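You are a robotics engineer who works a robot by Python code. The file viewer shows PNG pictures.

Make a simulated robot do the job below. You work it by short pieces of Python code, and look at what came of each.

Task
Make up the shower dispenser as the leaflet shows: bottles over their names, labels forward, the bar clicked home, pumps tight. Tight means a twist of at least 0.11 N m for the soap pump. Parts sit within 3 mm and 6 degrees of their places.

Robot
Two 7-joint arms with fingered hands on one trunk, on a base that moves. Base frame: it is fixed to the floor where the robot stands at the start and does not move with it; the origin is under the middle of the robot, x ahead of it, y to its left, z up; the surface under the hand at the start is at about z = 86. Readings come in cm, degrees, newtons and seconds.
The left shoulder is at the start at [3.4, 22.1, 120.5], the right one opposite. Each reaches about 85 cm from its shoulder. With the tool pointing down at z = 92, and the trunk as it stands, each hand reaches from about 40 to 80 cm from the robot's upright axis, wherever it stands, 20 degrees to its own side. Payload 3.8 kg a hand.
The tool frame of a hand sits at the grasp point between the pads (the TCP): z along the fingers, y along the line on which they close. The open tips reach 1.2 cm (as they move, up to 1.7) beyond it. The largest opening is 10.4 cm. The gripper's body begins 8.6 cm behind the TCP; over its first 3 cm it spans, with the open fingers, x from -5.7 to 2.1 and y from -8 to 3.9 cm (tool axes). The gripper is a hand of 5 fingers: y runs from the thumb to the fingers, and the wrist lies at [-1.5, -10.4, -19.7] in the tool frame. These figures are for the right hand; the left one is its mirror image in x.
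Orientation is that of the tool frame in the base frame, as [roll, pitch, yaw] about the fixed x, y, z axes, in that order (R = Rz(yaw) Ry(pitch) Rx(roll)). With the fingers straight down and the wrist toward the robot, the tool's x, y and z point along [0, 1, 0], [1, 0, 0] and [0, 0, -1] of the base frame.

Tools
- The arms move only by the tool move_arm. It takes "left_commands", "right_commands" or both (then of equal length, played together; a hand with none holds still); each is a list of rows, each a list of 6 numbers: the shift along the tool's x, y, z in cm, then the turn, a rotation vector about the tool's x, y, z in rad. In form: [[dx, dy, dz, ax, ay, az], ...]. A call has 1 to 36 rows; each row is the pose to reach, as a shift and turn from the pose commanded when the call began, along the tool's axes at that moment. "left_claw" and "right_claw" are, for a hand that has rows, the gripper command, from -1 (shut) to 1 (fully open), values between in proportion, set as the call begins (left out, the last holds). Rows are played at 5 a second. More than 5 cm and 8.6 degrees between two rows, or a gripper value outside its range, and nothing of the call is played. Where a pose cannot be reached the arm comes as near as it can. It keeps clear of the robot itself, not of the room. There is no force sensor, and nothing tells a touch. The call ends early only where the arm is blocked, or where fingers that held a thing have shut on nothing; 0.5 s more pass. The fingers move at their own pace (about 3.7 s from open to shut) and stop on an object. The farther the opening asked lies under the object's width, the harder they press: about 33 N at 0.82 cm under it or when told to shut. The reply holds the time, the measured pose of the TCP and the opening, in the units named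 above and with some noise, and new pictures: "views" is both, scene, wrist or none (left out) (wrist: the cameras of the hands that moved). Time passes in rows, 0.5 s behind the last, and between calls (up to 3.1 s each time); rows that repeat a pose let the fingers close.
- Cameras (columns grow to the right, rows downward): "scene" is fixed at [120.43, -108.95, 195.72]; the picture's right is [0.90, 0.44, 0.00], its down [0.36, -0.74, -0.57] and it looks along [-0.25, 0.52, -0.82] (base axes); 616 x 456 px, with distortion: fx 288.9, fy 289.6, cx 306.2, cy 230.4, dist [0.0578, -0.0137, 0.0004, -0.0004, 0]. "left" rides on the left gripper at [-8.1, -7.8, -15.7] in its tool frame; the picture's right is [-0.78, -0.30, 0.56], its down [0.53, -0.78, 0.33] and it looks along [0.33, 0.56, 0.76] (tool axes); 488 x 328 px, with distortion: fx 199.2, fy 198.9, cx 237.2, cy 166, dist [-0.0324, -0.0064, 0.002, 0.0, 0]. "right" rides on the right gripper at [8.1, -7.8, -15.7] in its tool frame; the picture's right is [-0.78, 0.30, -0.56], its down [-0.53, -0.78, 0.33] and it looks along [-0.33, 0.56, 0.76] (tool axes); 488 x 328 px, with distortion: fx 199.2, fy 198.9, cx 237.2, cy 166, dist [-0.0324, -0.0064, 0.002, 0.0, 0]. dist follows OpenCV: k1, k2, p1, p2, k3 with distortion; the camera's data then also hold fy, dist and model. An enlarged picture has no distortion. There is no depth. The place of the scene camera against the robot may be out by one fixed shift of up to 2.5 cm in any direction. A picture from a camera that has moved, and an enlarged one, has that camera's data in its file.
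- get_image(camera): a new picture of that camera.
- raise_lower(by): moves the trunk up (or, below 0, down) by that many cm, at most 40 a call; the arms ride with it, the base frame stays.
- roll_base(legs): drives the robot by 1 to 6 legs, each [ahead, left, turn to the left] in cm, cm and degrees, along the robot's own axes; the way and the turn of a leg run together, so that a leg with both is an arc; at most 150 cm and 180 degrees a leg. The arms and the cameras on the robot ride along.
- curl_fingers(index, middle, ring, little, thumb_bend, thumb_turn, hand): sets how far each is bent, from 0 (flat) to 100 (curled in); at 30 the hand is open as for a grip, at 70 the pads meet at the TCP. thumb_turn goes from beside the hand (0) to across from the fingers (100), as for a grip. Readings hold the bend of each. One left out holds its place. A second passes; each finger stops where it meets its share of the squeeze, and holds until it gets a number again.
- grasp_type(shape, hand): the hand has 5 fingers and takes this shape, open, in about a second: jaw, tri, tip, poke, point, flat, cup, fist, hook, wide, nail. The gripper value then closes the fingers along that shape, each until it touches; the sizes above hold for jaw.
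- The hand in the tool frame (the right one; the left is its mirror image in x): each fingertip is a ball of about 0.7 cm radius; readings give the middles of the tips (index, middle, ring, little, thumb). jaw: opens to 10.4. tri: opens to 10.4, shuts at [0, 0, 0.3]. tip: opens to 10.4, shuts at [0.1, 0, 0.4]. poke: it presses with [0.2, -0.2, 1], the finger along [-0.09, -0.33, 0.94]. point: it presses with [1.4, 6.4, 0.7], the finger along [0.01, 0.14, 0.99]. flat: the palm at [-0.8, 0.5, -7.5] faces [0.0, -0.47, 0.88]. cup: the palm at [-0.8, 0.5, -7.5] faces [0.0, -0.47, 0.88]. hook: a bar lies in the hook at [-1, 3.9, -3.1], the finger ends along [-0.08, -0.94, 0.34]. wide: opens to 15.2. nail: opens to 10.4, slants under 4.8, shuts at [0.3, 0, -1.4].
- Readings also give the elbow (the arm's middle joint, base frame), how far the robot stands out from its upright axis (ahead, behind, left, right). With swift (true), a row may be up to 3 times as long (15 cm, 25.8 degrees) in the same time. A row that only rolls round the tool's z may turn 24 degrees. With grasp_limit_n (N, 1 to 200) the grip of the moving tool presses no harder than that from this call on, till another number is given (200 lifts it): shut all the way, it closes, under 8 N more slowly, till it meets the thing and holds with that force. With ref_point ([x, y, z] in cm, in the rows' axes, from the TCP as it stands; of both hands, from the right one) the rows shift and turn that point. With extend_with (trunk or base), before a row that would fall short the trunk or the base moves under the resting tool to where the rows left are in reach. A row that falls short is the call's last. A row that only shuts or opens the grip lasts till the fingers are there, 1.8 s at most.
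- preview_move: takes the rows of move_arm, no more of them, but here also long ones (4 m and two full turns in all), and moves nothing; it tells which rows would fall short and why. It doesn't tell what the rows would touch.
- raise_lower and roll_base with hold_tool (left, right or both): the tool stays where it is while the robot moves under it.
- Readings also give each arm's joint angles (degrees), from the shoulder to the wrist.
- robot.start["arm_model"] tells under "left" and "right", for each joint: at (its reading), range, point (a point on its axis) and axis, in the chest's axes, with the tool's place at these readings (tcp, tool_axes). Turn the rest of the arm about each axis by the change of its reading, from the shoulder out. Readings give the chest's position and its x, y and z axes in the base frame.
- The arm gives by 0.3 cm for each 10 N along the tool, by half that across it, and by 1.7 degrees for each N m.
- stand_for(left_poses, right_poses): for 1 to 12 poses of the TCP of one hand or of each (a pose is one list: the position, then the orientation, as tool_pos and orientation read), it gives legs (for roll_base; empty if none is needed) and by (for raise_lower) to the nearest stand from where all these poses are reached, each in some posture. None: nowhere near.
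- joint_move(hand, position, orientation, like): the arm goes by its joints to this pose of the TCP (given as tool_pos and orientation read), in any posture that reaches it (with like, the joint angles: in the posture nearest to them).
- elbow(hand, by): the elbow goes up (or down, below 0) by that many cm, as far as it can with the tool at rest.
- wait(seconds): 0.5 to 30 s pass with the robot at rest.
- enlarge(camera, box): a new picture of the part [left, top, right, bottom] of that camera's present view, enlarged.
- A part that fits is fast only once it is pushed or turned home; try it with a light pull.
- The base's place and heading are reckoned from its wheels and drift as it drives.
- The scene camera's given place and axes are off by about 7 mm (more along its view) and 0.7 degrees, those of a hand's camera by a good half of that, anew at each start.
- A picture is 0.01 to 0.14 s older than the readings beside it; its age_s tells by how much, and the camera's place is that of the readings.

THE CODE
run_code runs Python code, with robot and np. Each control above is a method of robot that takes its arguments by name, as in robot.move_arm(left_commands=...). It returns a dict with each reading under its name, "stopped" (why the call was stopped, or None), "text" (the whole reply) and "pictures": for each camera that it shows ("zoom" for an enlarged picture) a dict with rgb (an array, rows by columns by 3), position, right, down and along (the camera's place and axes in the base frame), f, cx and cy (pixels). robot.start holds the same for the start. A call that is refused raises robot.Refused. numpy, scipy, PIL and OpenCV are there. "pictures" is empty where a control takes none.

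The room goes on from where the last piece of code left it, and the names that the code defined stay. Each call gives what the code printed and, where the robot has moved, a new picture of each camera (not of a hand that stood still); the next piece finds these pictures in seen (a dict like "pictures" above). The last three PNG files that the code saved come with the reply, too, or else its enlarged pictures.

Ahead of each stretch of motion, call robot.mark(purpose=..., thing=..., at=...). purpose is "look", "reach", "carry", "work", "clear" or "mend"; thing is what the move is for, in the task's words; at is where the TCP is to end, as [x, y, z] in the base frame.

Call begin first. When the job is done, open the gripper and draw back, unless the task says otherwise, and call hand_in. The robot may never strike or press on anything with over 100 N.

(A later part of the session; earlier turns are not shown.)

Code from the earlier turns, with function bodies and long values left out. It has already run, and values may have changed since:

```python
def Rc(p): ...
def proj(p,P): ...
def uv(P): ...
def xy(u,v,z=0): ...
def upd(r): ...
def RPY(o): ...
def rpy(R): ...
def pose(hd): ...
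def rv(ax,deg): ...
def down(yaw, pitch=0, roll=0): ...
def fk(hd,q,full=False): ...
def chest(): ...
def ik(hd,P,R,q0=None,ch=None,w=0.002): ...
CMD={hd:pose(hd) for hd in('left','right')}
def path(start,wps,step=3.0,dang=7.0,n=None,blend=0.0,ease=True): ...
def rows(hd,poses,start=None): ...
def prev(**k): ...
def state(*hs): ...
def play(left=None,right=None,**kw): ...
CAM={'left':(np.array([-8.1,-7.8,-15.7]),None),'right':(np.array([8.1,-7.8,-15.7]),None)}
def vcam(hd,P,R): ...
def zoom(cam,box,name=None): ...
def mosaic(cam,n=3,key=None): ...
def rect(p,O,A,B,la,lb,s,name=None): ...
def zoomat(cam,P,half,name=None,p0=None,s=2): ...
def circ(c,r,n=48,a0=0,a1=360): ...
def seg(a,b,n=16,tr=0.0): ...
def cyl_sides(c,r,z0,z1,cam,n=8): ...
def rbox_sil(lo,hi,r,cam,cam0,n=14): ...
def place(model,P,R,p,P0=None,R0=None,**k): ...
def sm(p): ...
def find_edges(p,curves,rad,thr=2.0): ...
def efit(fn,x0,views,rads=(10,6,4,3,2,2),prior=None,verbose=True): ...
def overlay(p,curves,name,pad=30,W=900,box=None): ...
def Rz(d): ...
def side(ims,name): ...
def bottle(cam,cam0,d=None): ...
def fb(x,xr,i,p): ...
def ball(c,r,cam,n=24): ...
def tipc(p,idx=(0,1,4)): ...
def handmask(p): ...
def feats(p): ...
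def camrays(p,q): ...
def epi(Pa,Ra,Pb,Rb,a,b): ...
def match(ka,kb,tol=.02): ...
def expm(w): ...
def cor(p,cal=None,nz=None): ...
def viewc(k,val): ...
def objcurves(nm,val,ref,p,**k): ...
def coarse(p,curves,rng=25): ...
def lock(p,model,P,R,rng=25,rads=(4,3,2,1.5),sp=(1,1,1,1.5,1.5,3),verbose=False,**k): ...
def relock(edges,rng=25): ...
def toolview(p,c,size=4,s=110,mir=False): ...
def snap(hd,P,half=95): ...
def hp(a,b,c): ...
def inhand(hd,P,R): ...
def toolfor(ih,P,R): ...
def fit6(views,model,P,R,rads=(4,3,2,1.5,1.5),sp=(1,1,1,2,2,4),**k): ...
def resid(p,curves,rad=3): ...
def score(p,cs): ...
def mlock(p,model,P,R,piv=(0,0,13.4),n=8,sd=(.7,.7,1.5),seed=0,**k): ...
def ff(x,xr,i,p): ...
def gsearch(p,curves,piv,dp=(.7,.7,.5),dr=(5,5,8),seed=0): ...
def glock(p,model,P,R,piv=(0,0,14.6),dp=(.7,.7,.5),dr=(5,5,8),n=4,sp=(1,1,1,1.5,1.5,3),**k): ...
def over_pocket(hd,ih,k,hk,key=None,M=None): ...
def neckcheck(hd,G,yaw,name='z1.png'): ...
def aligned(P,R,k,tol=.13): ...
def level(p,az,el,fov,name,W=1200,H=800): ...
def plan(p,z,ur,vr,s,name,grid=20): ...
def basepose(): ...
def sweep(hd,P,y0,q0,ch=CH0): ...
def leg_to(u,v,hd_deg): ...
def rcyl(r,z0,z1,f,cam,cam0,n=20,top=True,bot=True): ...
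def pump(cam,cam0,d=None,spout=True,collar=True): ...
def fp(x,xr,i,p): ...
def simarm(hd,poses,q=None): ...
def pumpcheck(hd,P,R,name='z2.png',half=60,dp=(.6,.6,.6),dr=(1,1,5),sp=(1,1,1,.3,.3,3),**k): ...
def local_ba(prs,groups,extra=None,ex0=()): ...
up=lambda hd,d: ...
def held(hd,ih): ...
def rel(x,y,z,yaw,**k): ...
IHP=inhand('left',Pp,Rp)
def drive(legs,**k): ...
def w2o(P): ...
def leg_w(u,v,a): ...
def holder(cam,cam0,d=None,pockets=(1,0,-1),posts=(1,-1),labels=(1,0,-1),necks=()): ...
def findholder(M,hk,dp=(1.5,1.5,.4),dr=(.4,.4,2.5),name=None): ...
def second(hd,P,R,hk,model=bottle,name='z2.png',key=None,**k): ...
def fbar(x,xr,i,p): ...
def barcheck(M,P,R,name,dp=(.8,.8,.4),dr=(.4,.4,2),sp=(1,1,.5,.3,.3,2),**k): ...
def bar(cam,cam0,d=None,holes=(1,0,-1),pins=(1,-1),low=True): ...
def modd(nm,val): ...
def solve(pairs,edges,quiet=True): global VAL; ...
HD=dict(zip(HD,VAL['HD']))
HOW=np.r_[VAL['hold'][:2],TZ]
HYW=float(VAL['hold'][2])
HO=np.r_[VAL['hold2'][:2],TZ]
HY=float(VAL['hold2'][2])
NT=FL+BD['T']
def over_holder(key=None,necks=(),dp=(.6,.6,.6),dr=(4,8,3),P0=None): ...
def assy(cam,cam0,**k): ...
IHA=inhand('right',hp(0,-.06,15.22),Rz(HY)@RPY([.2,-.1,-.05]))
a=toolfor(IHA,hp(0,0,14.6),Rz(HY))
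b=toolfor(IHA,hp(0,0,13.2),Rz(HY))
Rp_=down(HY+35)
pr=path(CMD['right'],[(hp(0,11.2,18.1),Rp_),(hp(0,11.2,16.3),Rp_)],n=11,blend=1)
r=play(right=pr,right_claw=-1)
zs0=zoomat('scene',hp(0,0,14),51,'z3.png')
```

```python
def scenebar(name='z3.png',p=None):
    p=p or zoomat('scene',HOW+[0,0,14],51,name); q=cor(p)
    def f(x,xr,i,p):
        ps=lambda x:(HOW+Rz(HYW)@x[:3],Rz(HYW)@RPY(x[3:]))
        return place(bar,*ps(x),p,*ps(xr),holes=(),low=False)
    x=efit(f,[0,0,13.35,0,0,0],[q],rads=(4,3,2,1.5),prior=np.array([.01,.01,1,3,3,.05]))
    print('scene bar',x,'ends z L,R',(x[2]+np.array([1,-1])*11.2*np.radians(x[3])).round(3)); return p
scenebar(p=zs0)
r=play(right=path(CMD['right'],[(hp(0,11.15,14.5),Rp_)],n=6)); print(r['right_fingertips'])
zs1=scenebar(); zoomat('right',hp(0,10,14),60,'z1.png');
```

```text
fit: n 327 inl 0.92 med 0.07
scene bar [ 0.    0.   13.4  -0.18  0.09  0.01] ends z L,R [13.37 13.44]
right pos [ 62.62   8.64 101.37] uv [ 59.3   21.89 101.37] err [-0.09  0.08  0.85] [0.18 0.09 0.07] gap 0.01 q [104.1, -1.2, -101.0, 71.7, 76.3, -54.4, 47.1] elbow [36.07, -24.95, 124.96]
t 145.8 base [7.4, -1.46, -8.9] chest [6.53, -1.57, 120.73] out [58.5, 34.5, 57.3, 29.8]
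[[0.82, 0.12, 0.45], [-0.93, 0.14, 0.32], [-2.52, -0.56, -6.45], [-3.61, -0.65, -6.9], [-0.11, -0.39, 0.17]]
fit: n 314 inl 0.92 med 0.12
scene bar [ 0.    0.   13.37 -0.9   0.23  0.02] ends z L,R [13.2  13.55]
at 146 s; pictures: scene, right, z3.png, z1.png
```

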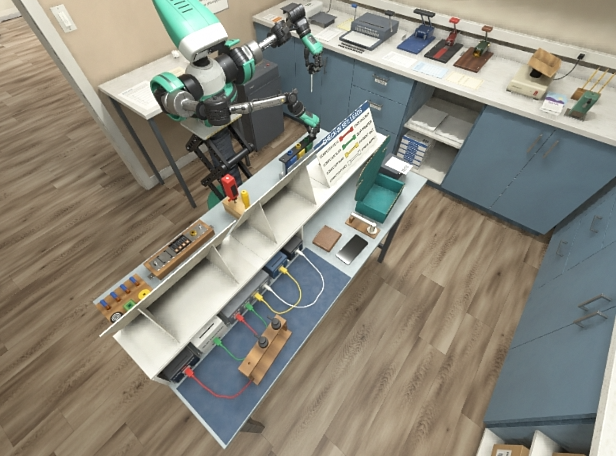

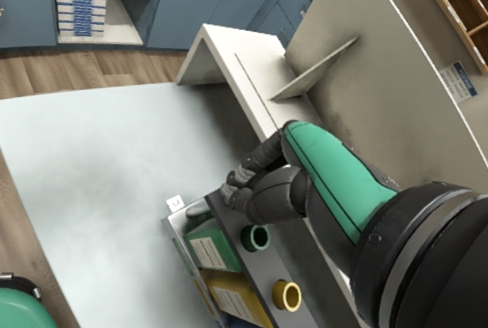

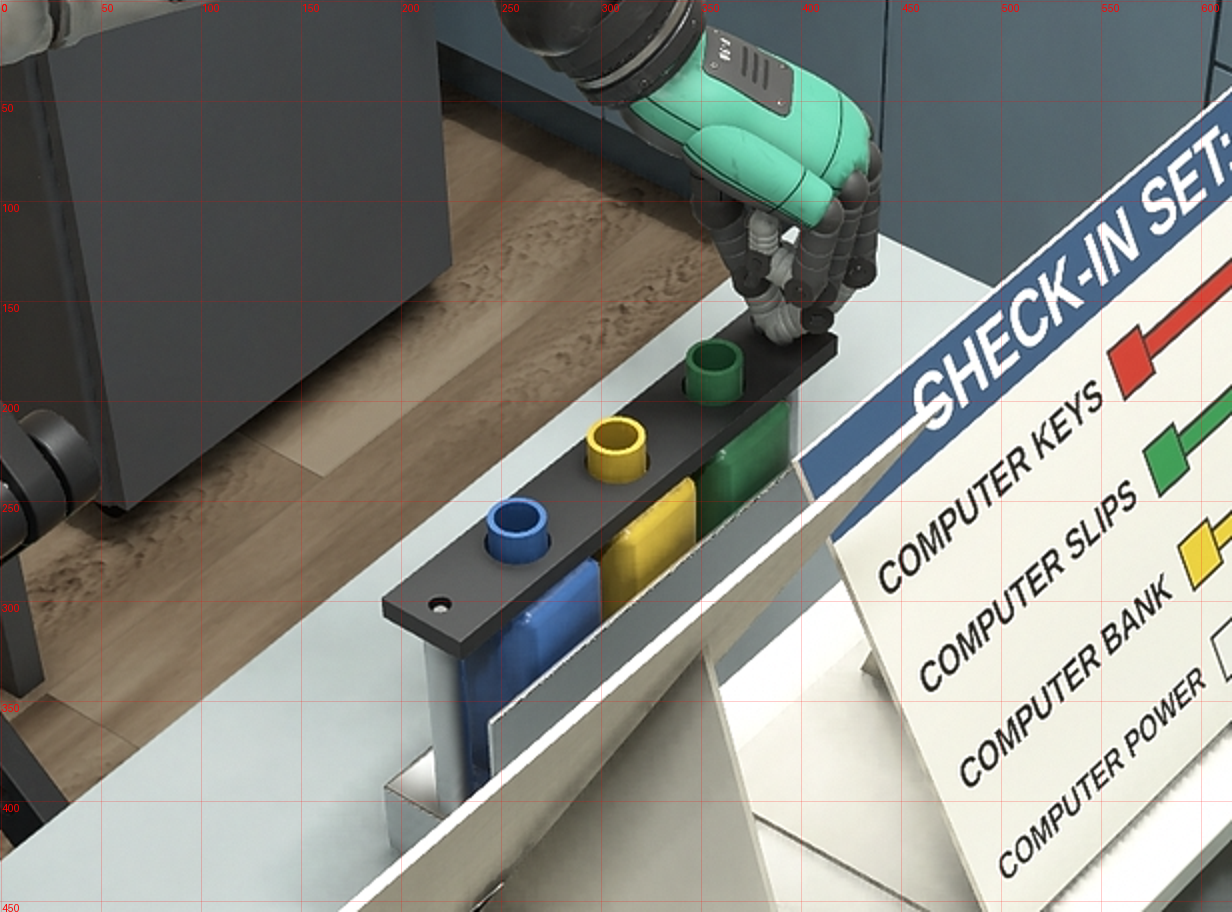

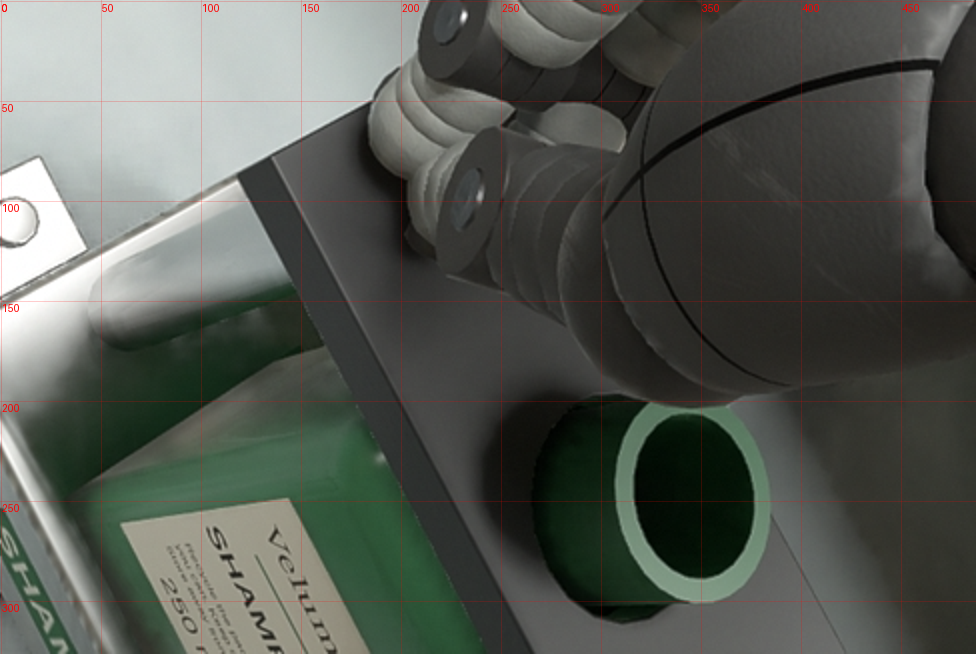

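```python
robot.mark(purpose='work',thing='bar',at=hp(0,-11.0,15.3).tolist())
Rq=down(HY+10)
pr=path(CMD['right'],[(hp(0,11.2,18.6),Rp_),(hp(0,-11,18.6),Rq),(hp(0,-11,16.4),Rq)],step=2.2,blend=1.2)
r=play(right=pr); zs2=scenebar('z1.png')
r=play(right=path(CMD['right'],[(hp(0,-10.9,14.4),Rq)],n=6)); print(r['right_fingertips'])
zs3=scenebar('z2.png')
```

```text
right pos [ 58.97 -13.38 102.3 ] uv [ 60.47  -0.4  102.3 ] err [-0.06 -0.09 -0.12] [0.2  0.2  0.07] gap 0.01 q [111.3, 34.0, -105.9, 105.4, 66.8, -63.9, 70.4] elbow [29.78, -41.35, 127.4]
t 149.7 base [7.41, -1.46, -8.9] chest [6.77, -1.53, 120.88] out [57.6, 34.5, 57.4, 43.0]
fit: n 320 inl 0.9 med 0.19
scene bar [ 0.01  0.01 13.4  -0.34  0.58 -0.02] ends z L,R [13.34 13.47]
right pos [ 59.05 -13.22 101.34] uv [ 60.51  -0.23 101.34] err [ 0.   -0.03  0.92] [ 0.31 -0.6   0.17] gap 0.01 q [109.9, 33.8, -106.4, 105.4, 64.3, -63.0, 71.7] elbow [30.18, -41.58, 126.25]
t 151.3 base [7.41, -1.46, -8.9] chest [6.55, -1.39, 120.93] out [57.6, 34.5, 57.4, 42.9]
[[0.78, 0.2, 0.4], [-0.86, 0.13, 0.29], [-2.51, -0.48, -6.41], [-3.65, -0.59, -6.86], [-0.08, -0.26, 0.26]]
fit: n 316 inl 0.91 med 0.09
scene bar [ 0.    0.   13.27 -0.18  0.49 -0.03] ends z L,R [13.24 13.31]
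at 151 s; pictures: scene, right, z1.png, z2.png
```

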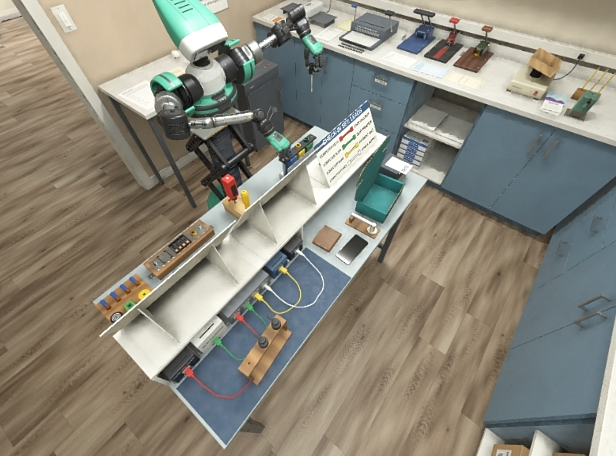

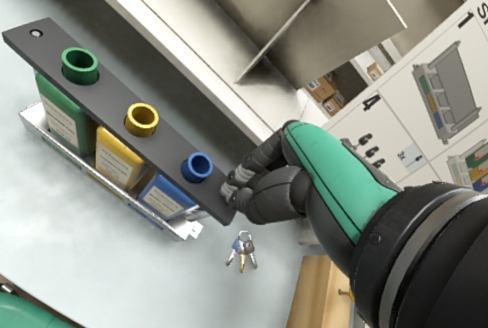

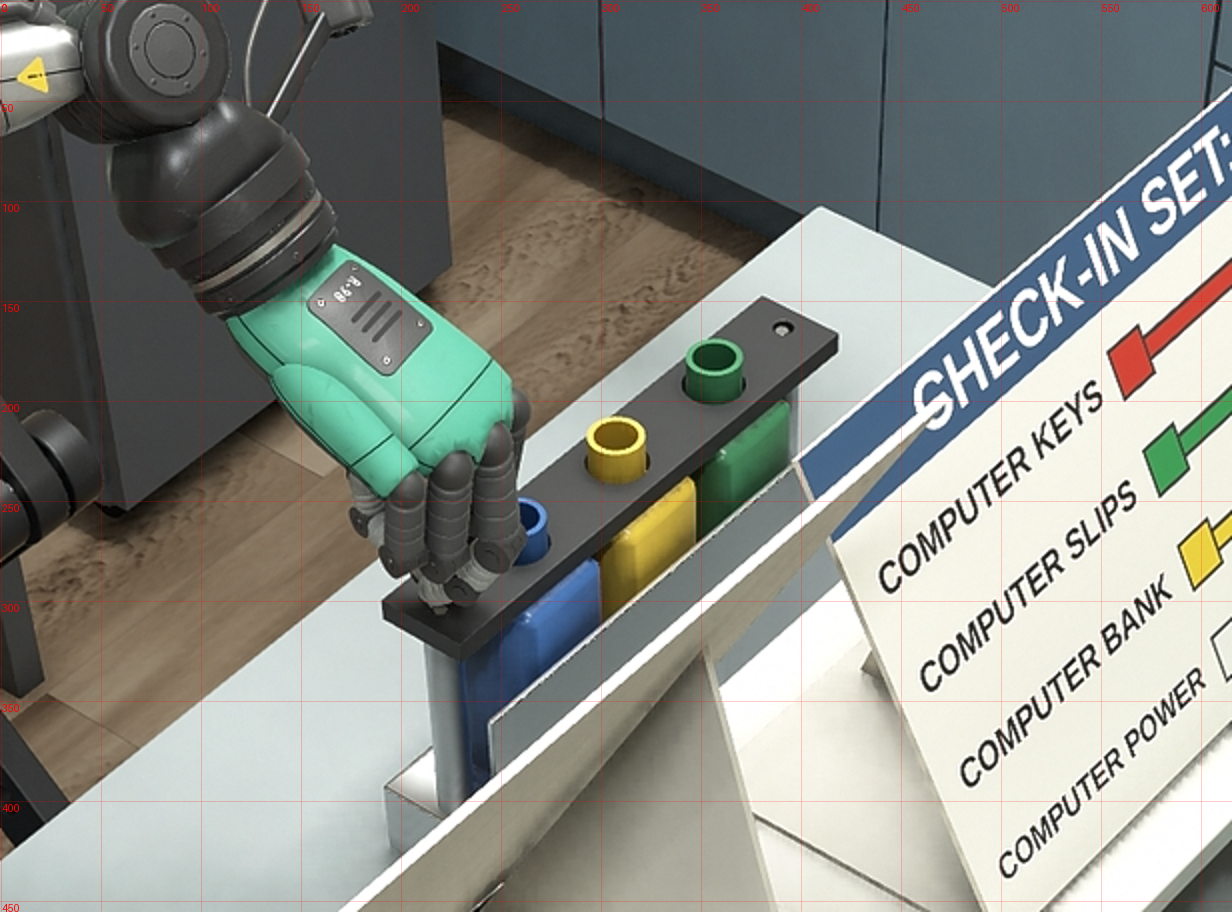

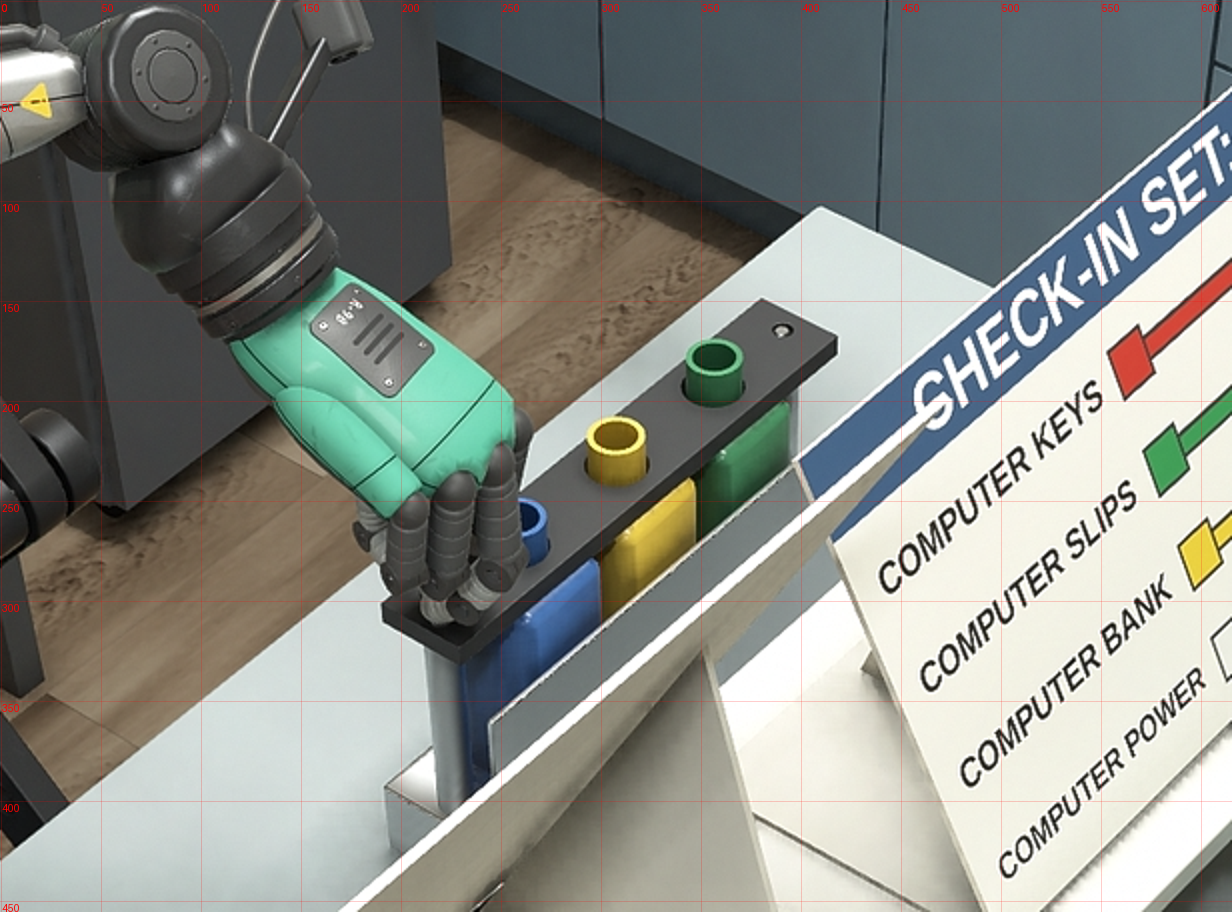

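```python
robot.mark(purpose='work',thing='bar',at=hp(0,-9.6,14.2).tolist())
Rq=down(HY)
r=play(right=path(CMD['right'],[up('right',2.2)],n=3))
r=play(right=path(CMD['right'],[(hp(0,-9.6,16.6),Rq)],n=9),right_claw=0.15); print(r['right_fingertips'])
zs4=scenebar('z1.png')
assert r['right_finger_gap']>5.3
r=play(right=path(CMD['right'],[(hp(0,-9.6,14.25),Rq)],n=3))
r=play(right=[CMD['right']],right_claw=-1,grasp_limit_n=9); print(r['right_fingertips'])
zs5=scenebar('z2.png')
r=play(right=path(CMD['right'],[up('right',.28)],n=2)); print(r['right_fingertips'])
zs6=scenebar('z3.png')
```

```text
right pos [ 58.98 -13.13 102.8 ] uv [ 60.42  -0.16 102.8 ] err [-0.07  0.06  0.18] [-0.    0.1   0.07] gap 0.01 q [111.8, 33.7, -106.1, 105.3, 67.0, -64.0, 70.6] elbow [29.68, -41.44, 127.47]
t 152.4 base [7.41, -1.45, -8.9] chest [6.8, -1.53, 120.83] out [57.5, 34.5, 57.4, 42.8]
right pos [ 59.23 -11.84 102.75] uv [ 60.39   1.15 102.75] err [-0.03  0.06  0.13] [-0.21 -0.07  0.07] gap 5.97 q [111.6, 28.1, -105.7, 103.2, 65.5, -71.3, 82.2] elbow [31.26, -39.07, 127.81]
t 154.5 base [7.41, -1.46, -8.9] chest [6.8, -1.53, 120.83] out [59.8, 34.5, 57.4, 40.1]
[[0.89, 3.68, 0.41], [-0.88, 3.7, 0.5], [-2.49, -0.65, -5.49], [-3.57, -0.81, -6.23], [-0.07, -3.84, 0.23]]
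fit: n 319 inl 0.9 med 0.1
scene bar [ 0.    0.   13.27 -0.24  0.41 -0.04] ends z L,R [13.22 13.32]
right pos [ 59.29 -11.89 100.34] uv [ 60.46   1.12 100.34] err [0.03 0.01 0.07] [-0.21 -0.07  0.07] gap 5.97 q [110.6, 27.7, -108.1, 103.4, 63.4, -69.3, 84.2] elbow [31.66, -38.95, 126.89]
t 155.6 base [7.41, -1.46, -8.9] chest [6.83, -1.5, 120.77] out [59.8, 34.5, 57.4, 40.0]
right pos [ 59.2  -11.82 100.28] uv [ 60.36   1.17 100.28] err [-0.06  0.08  0.01] [-0.21 -0.07  0.07] gap 3.7 q [110.6, 27.8, -108.1, 103.5, 63.3, -69.3, 84.3] elbow [31.65, -39.16, 127.13]
t 157.3 base [7.41, -1.46, -8.9] chest [6.83, -1.5, 120.77] out [59.1, 34.5, 57.4, 40.1]
[[0.98, 2.43, 0.4], [-0.89, 2.5, 0.44], [-2.54, -0.69, -6.04], [-3.58, -0.68, -6.63], [0.02, -2.74, 0.34]]
fit: n 319 inl 0.88 med 0.14
scene bar [ 0.    0.   13.28 -0.23  0.57 -0.03] ends z L,R [13.23 13.32]
right pos [ 59.19 -12.04 100.36] uv [ 60.39   0.95 100.36] err [-0.07 -0.14 -0.19] [-0.18  0.13  0.07] gap 3.56 q [110.6, 27.8, -108.0, 103.4, 63.6, -69.4, 84.1] elbow [31.65, -39.16, 127.13]
t 158.0 base [7.41, -1.46, -8.9] chest [6.88, -1.51, 120.76] out [59.1, 34.5, 57.4, 40.1]
[[0.98, 2.43, 0.4], [-0.89, 2.5, 0.44], [-2.53, -0.59, -6.4], [-3.59, -0.66, -6.89], [0.1, -2.83, 0.33]]
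fit: n 317 inl 0.88 med 0.13
scene bar [ 0.    0.   13.27 -0.27  0.56 -0.03] ends z L,R [13.22 13.32]
at 158 s; pictures: scene, right, z1.png, z2.png, z3.png
```

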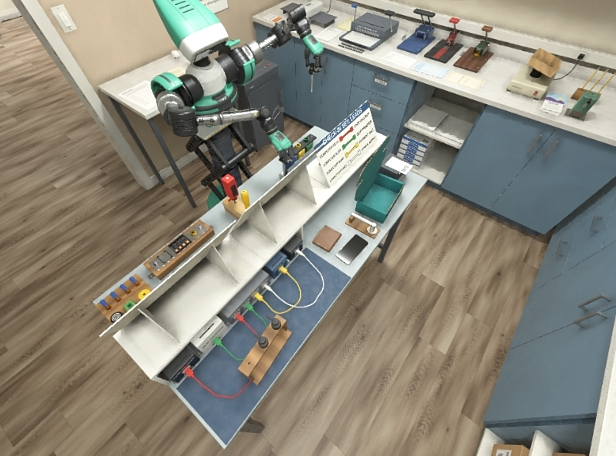

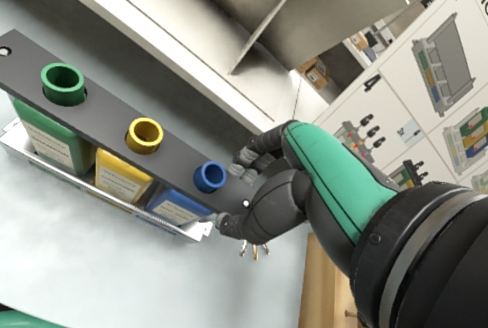

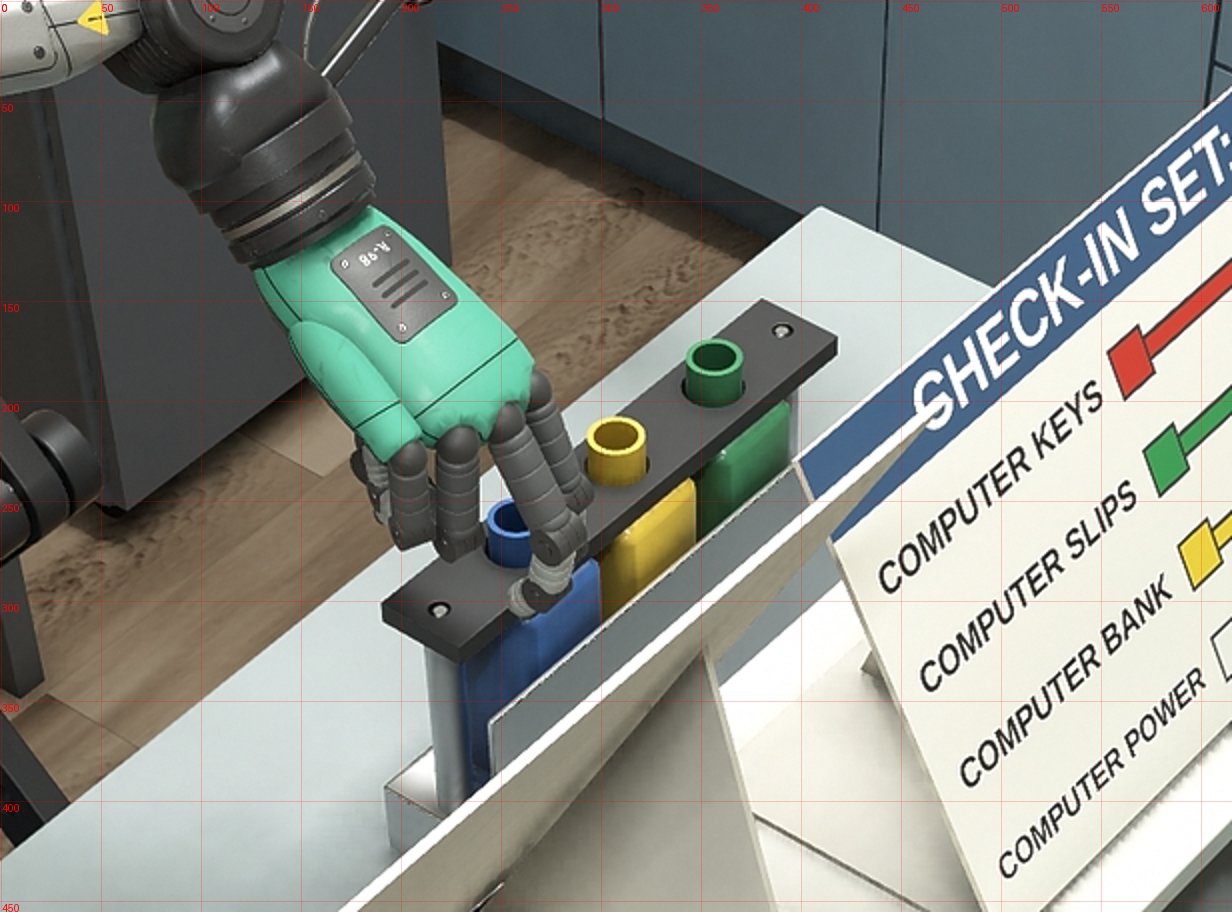

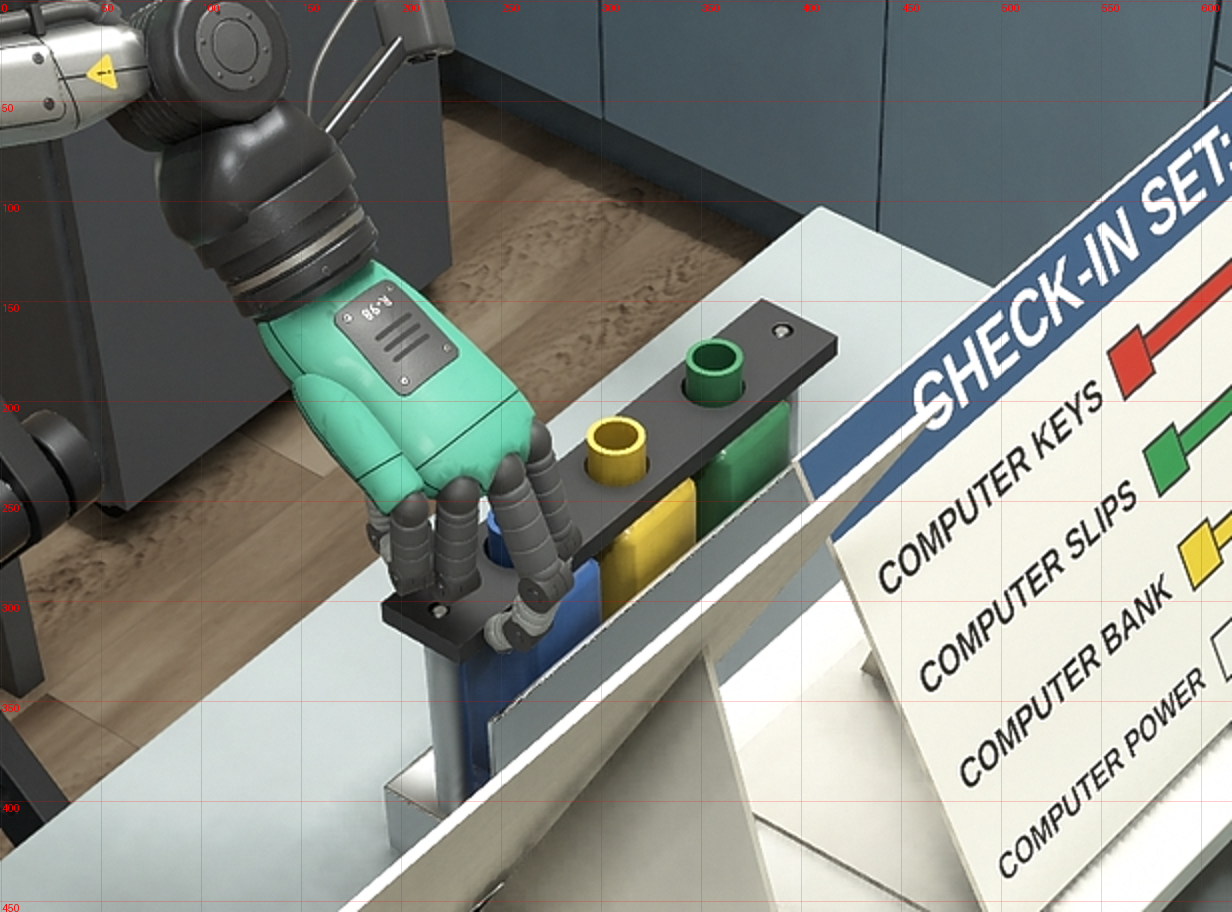

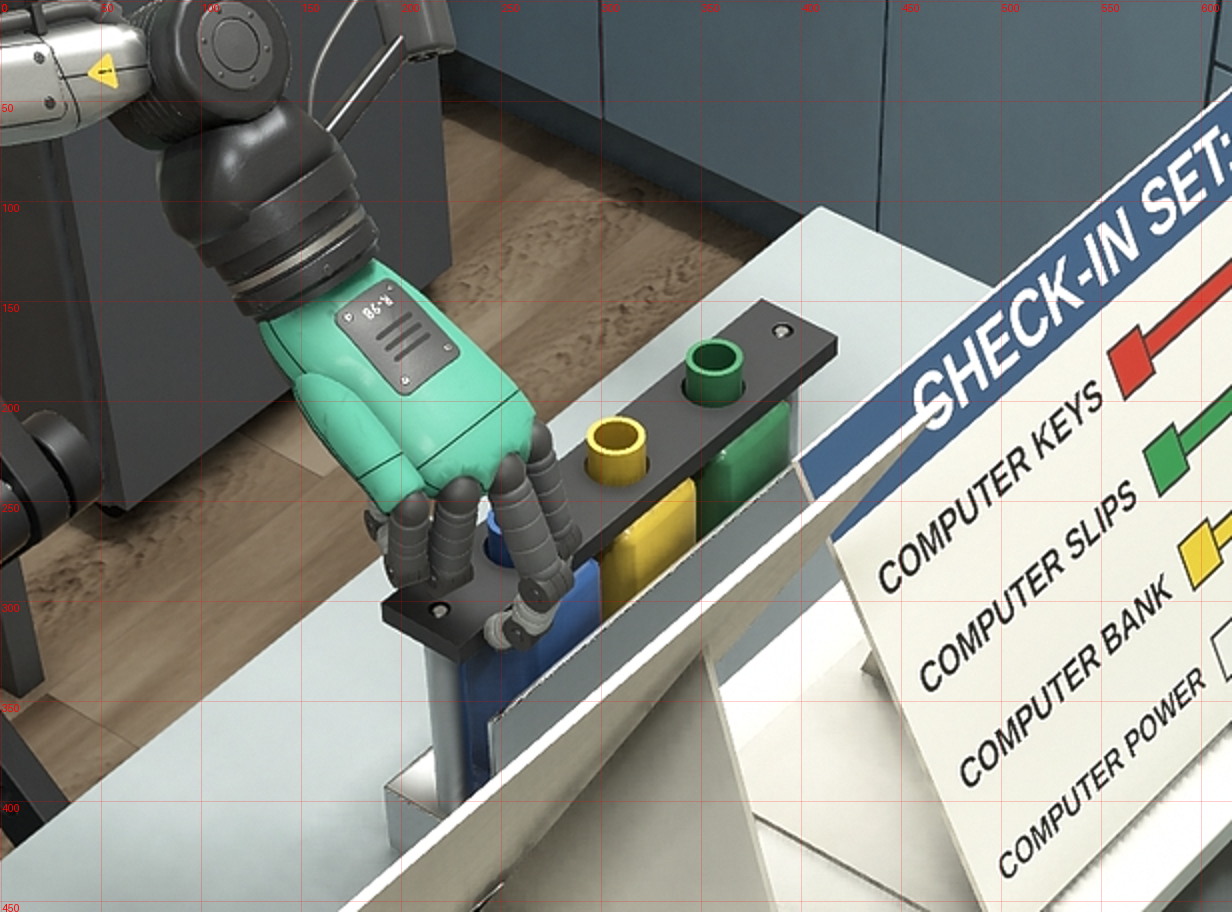

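```python
tr=rel(43,-24,115,30)
robot.mark(purpose='clear',thing='bar',at=tr[0].tolist())
r=play(right=[CMD['right']],right_claw=0.17)
r=play(right=path(CMD['right'],[up('right',6),tr],step=3,blend=2.5))
_pump=pump
def pump(cam,cam0,d=None,spout=True,collar=True,tube=None):
    c=_pump(cam,cam0,d,spout,collar)
    if tube: c+=cyl_sides([0,0],.25,-tube[1],-tube[0],cam,16)
    return c
zz,Pp,Rp=pumpcheck('left',*held('left',IHP),dr=(6,6,10),sp=(1,1,1,3,3,3),half=70,tube=(3.5,9.3)); IHP=inhand('left',Pp,Rp); print(IHP[0])
SP0=HY+16
def pumpat(k,z,a): return hp(0,k*HD['pitch'],z),Rz(a)
tg=toolfor(IHP,*pumpat(0,NT+9.7+1,SP0)); w1=(tg[0]+[0,0,3],tg[1])
pl=path(CMD['left'],[w1,tg],step=2.5,blend=2); print(len(pl))
prev(left=pl+[toolfor(IHP,*pumpat(0,14.5,SP0-a)) for a in(0,50,100,150,200,220)]);
```

```text
right pos [ 59.2  -11.84 100.59] uv [ 60.36   1.15 100.59] err [-0.06  0.06  0.04] [-0.21 -0.07  0.17] gap 6.22 q [110.7, 27.9, -107.9, 103.4, 63.6, -69.5, 84.0] elbow [31.59, -39.16, 127.18]
t 159.6 base [7.41, -1.46, -8.9] chest [6.83, -1.49, 120.77] out [59.8, 34.5, 57.4, 40.1]
right pos [ 46.14 -31.84 115.09] uv [ 51.9  -21.19 115.09] err [-0.04 -0.02  0.09] [-0.13  0.06  0.1 ] gap 6.26 q [123.6, 79.6, -94.7, 121.9, 98.0, -71.3, 14.8] elbow [10.12, -52.7, 124.09]
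t 162.9 base [7.41, -1.46, -8.9] chest [6.8, -1.49, 120.82] out [49.9, 34.5, 57.4, 57.1]
scores [0.54 0.54 0.53 0.53]
pump [ 46.7   36.57 121.64] [ -0.94  -0.22 -82.13] collar mid in tool [-0.08 -0.26  0.46]
[-0.09 -0.27  1.41]
18
every row is in reach
left fingertips at the last pose, as now bent (base frame): [[58.9, -2.8, 101.5], [60.2, -4.1, 101.6], [62.5, -4.1, 108.6], [63.4, -5.0, 109.0], [62.4, -1.1, 101.6]]
at 163 s; pictures: scene, right, z2.png
```

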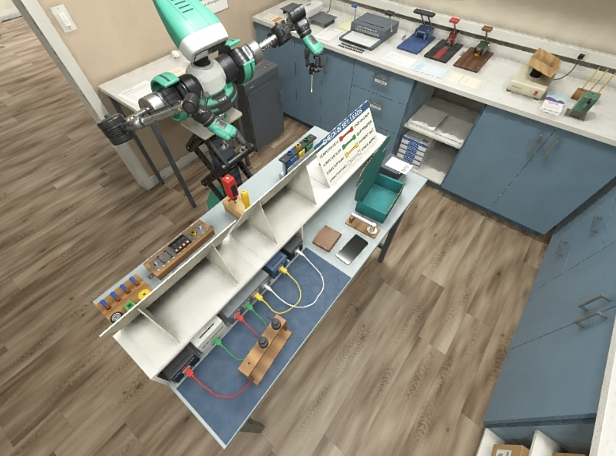

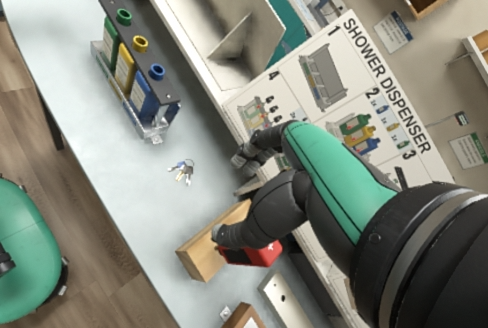

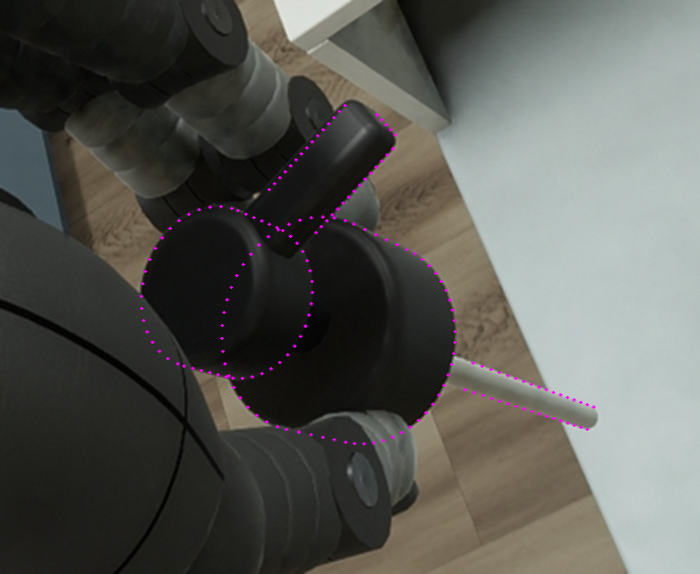

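```python
robot.mark(purpose='carry',thing='soap pump',at=hp(0,0,16).tolist())
r=play(left=pl); print(r['left_fingertips'])
def full(cam,cam0,necks=(1,0,-1),pins=(1,-1),posts=(1,-1)):
    c=assy(cam,cam0,pockets=(),posts=(),necks=necks); o=np.array([0,0,HD['ph']])
    for s in posts: c+=cyl_sides([0,s*HD['py']],HD['pr'],4,10,cam,12)
    return c+[x+o for x in bar(cam-o,cam0-o,holes=(),pins=pins,low=False)]
def mpump(hd,ih,k,necks=(1,0,-1),tube=None,name='z1.png',P0=None,dr=(5,5,10),dp=(.6,.6,.6),sync=True,sp=(1,1,1,3,3,3)):
    M=mosaic(hd,4); q=cor(M)
    Ph,Rh=glock(q,full,HO,Rz(HY),piv=(0,0,14),dp=(.6,.6,.5),dr=(.4,.4,.6),sp=(.3,.3,.3,.2,.2,.2),n=2,necks=necks)
    Pp,Rp=glock(q,pump,*(P0 or held(hd,ih)),piv=(0,0,1),dp=dp,dr=dr,sp=sp,n=3,tube=tube)
    e=Rh.T@(Pp-Ph); Rr=Rh.T@Rp; o=np.array([0,k*HD['pitch'],0])
    RT=Rc(M).T@CAM[hd][1].T; Tp=M['position']-RT@[8.15*(1 if hd=='right' else -1),-7.8,-15.7]; tcp=Rh.T@(Tp-Ph)
    print('holder',Ph-HO,'| pump rel',e-o,rpy(Rr),'tip',e-o+Rr@[0,0,-9.7],'| in hand',RT.T@(Pp-Tp),'tcp',tcp-o,'cmd',Rz(HY).T@(CMD[hd][0]-HO)-o,'hand yaw',round((rpy(CMD[hd][1])[2]-90-HY+180)%360-180,1))
    cs=place(pump,Pp,Rp,q,tube=tube); a=proj(q,np.vstack(cs)); c=(a.min(0)+a.max(0))/2
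    overlay(q,cs+place(full,Ph,Rh,q,necks=necks),name,W=1000,box=[int(v) for v in np.r_[c-[330,250],c+[330,250]].clip(0)])
    if sync: CMD[hd]=(hp(*tcp),CMD[hd][1])
    return hp(*e),Rz(HY)@Rr
P,R=mpump('left',IHP,0,tube=(3.5,9.3))
zoomat('scene',HOW+[0,0,19],51,'z2.png',s=1);
```

```text
left pos [ 60.63  -2.14 113.93] uv [ 59.68  10.93 113.93] err [-0.2   0.04  0.01] [-0.15 -0.06 -0.17] gap 1.61 q [128.8, 2.5, -120.4, 64.9, 107.5, -111.1, 135.2] elbow [38.42, 14.55, 135.92]
t 167.1 base [7.41, -1.46, -8.9] chest [6.81, -1.52, 120.8] out [56.4, 34.5, 33.8, 57.1]
[[-0.77, 1.57, 0.53], [0.93, 1.4, 0.4], [2.53, -0.42, -6.62], [3.67, -0.52, -6.95], [0.01, -2.23, 0.46]]
scores [0.67 0.67]
scores [0.71 0.71 0.71]
holder [-0.31 -0.1  -0.06] | pump rel [-0.14  0.07 26.49] [ 0.09  0.62 16.28] tip [-0.25  0.05 16.79] | in hand [-0.07 -0.3   1.41] tcp [-0.21  0.36 27.9 ] cmd [-0.07  0.25 27.9 ] hand yaw 89.3
at 167 s; pictures: scene, left, z1.png, z2.png
```

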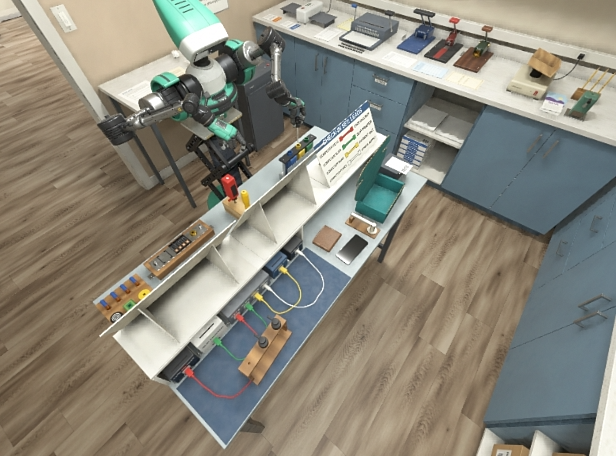

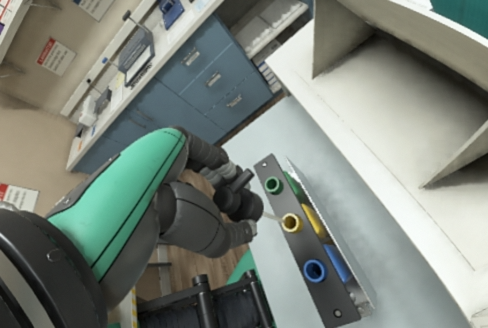

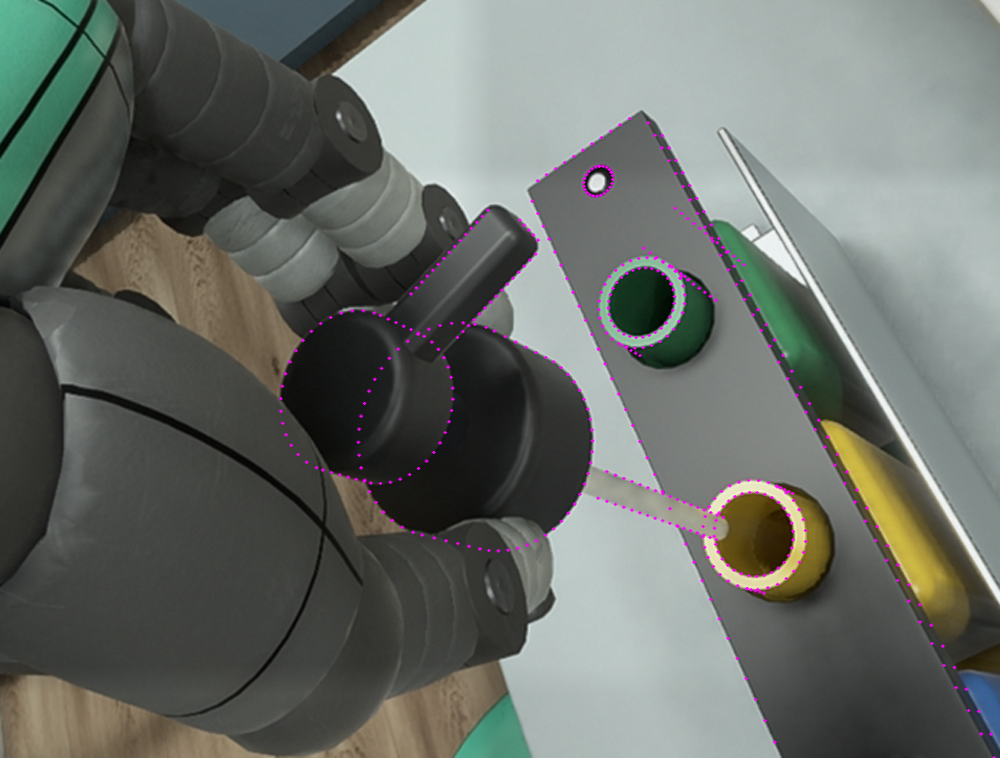

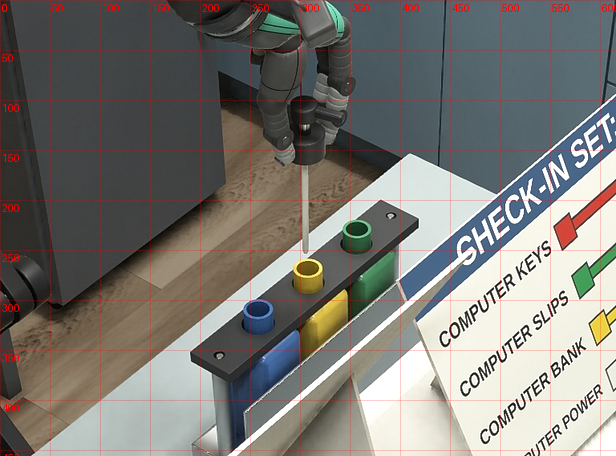

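```python
IHP=inhand('left',P,R)
a=toolfor(IHP,*pumpat(0,NT+9.7+.4,SP0)); b=toolfor(IHP,*pumpat(0,NT+.7,SP0))
r=play(left=[a]+path(a,[b],step=1.8))
P,R=mpump('left',IHP,0,necks=(1,-1))
zoomat('scene',HOW+[0,0,16],40,'z2.png',s=1); zoomat('right',hp(0,0,16),42,'z3.png');
```

```text
left pos [ 60.84  -2.28 103.91] uv [ 59.91  10.84 103.91] err [ 0.01 -0.14 -0.01] [-0.02  0.04  0.11] gap 1.61 q [121.2, 2.1, -124.8, 70.2, 105.3, -102.0, 143.0] elbow [40.41, 14.11, 132.23]
t 169.1 base [7.41, -1.46, -8.9] chest [6.69, -1.59, 120.82] out [56.4, 34.5, 33.8, 57.1]
scores [0.47 0.46]
scores [0.64 0.64 0.64]
holder [-0.19 -0.11  0.1 ] | pump rel [ 0.1  -0.11 16.39] [ 0.4   0.13 16.07] tip [ 0.06 -0.05  6.69] | in hand [-0.07 -0.3   1.43] tcp [ 0.02  0.17 17.82] cmd [-0.08  0.29 17.89] hand yaw 89.1
at 169 s; pictures: scene, left, z1.png, z2.png, z3.png
```

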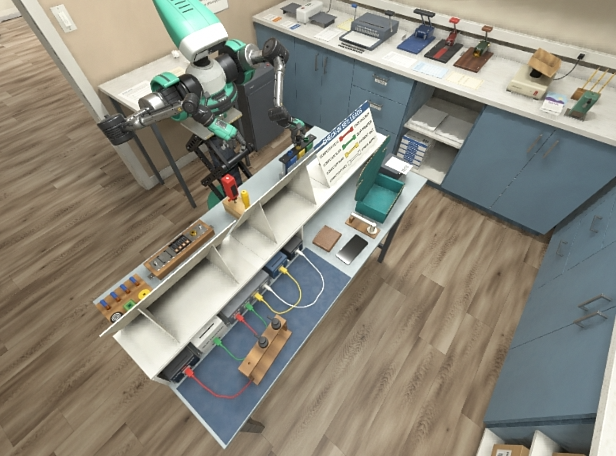

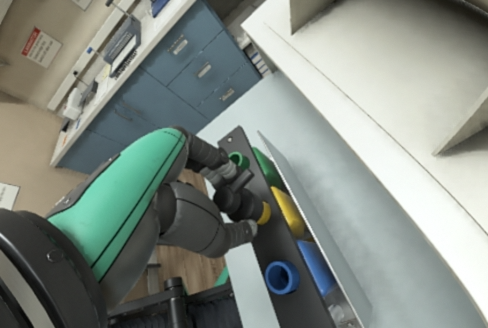

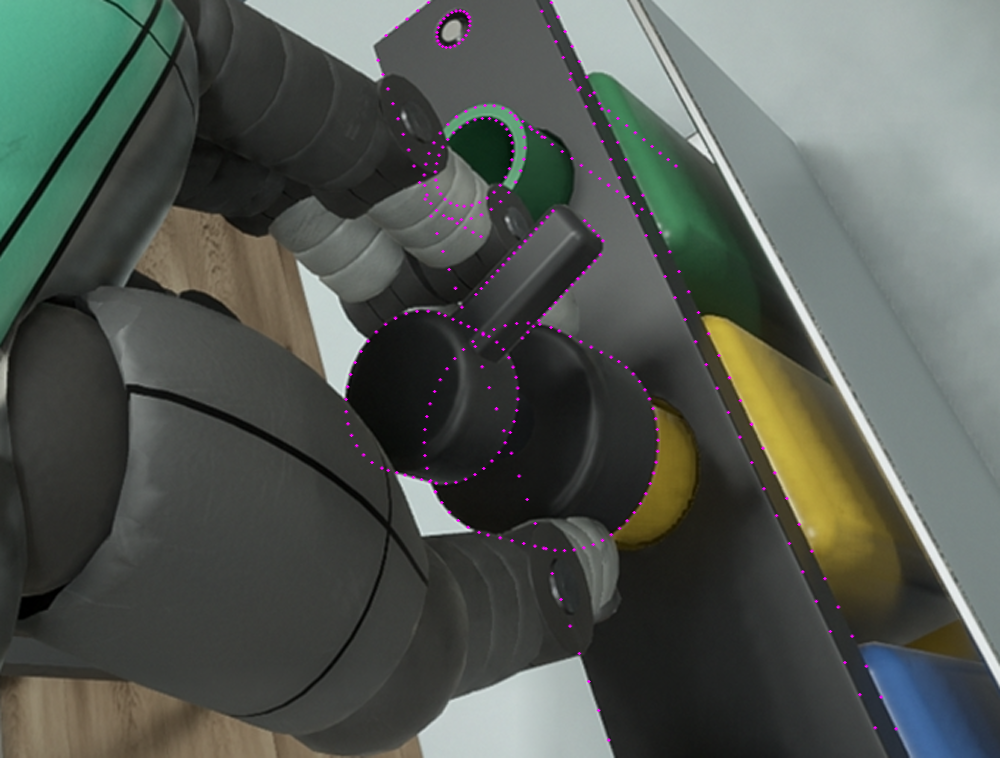

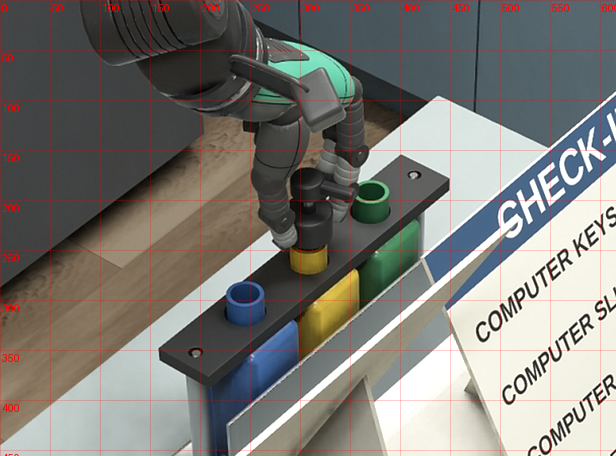

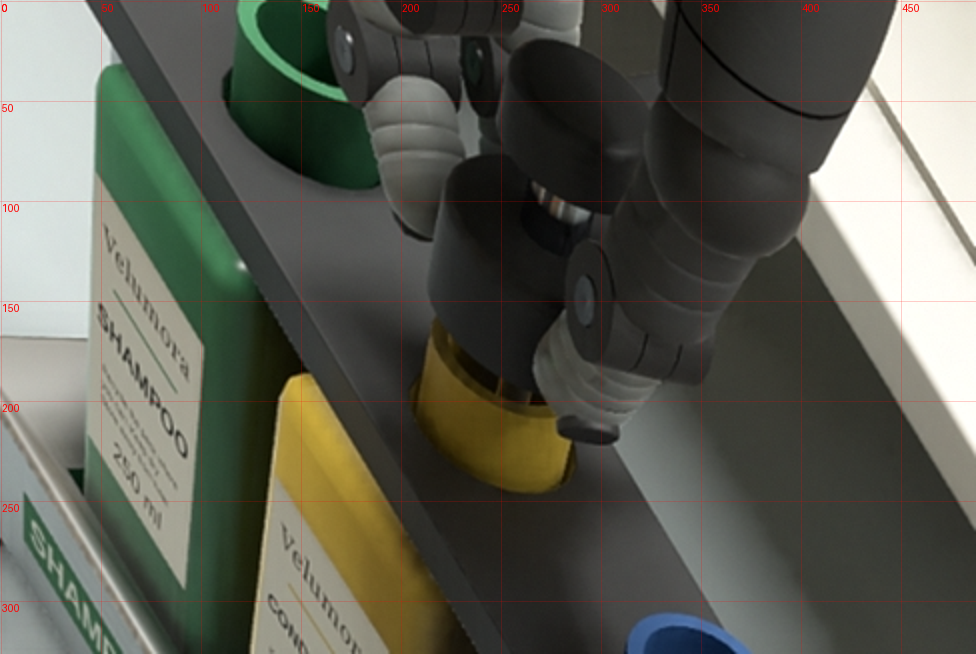

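```python
IHP=inhand('left',P,R)
a=toolfor(IHP,*pumpat(0,NT+.35,SP0)); b=toolfor(IHP,*pumpat(0,14.7,SP0))
r=play(left=[a]+path(a,[b],n=5)); print(r['left_fingertips'])
P,R=mpump('left',IHP,0,necks=(1,-1),sync=False,dp=(.5,.5,1))
zoomat('scene',HOW+[0,0,16],40,'z2.png',s=1); zoomat('right',hp(0,0,16),42,'z3.png');
```

```text
left pos [ 60.73  -2.1  102.12] uv [ 59.76  10.99 102.12] err [-0.09  0.05 -0.03] [0.06 0.18 0.07] gap 1.59 q [119.9, 2.8, -125.1, 71.6, 104.4, -100.3, 144.6] elbow [40.89, 14.42, 131.64]
t 170.7 base [7.41, -1.46, -8.9] chest [6.7, -1.58, 120.82] out [56.2, 34.5, 33.8, 57.1]
[[-0.77, 1.57, 0.53], [0.93, 1.4, 0.4], [2.53, -0.42, -6.62], [3.67, -0.52, -6.95], [0.01, -2.23, 0.46]]
scores [0.44 0.44]
scores [0.62 0.62 0.61]
holder [-0.09 -0.13 -0.04] | pump rel [-0.    0.07 14.73] [-0.06  0.44 15.99] tip [-0.07  0.04  5.03] | in hand [-0.07 -0.28  1.44] tcp [-0.08  0.34 16.18] cmd [-0.08  0.28 16.13] hand yaw 89.0
at 171 s; pictures: scene, left, z1.png, z2.png, z3.png
```

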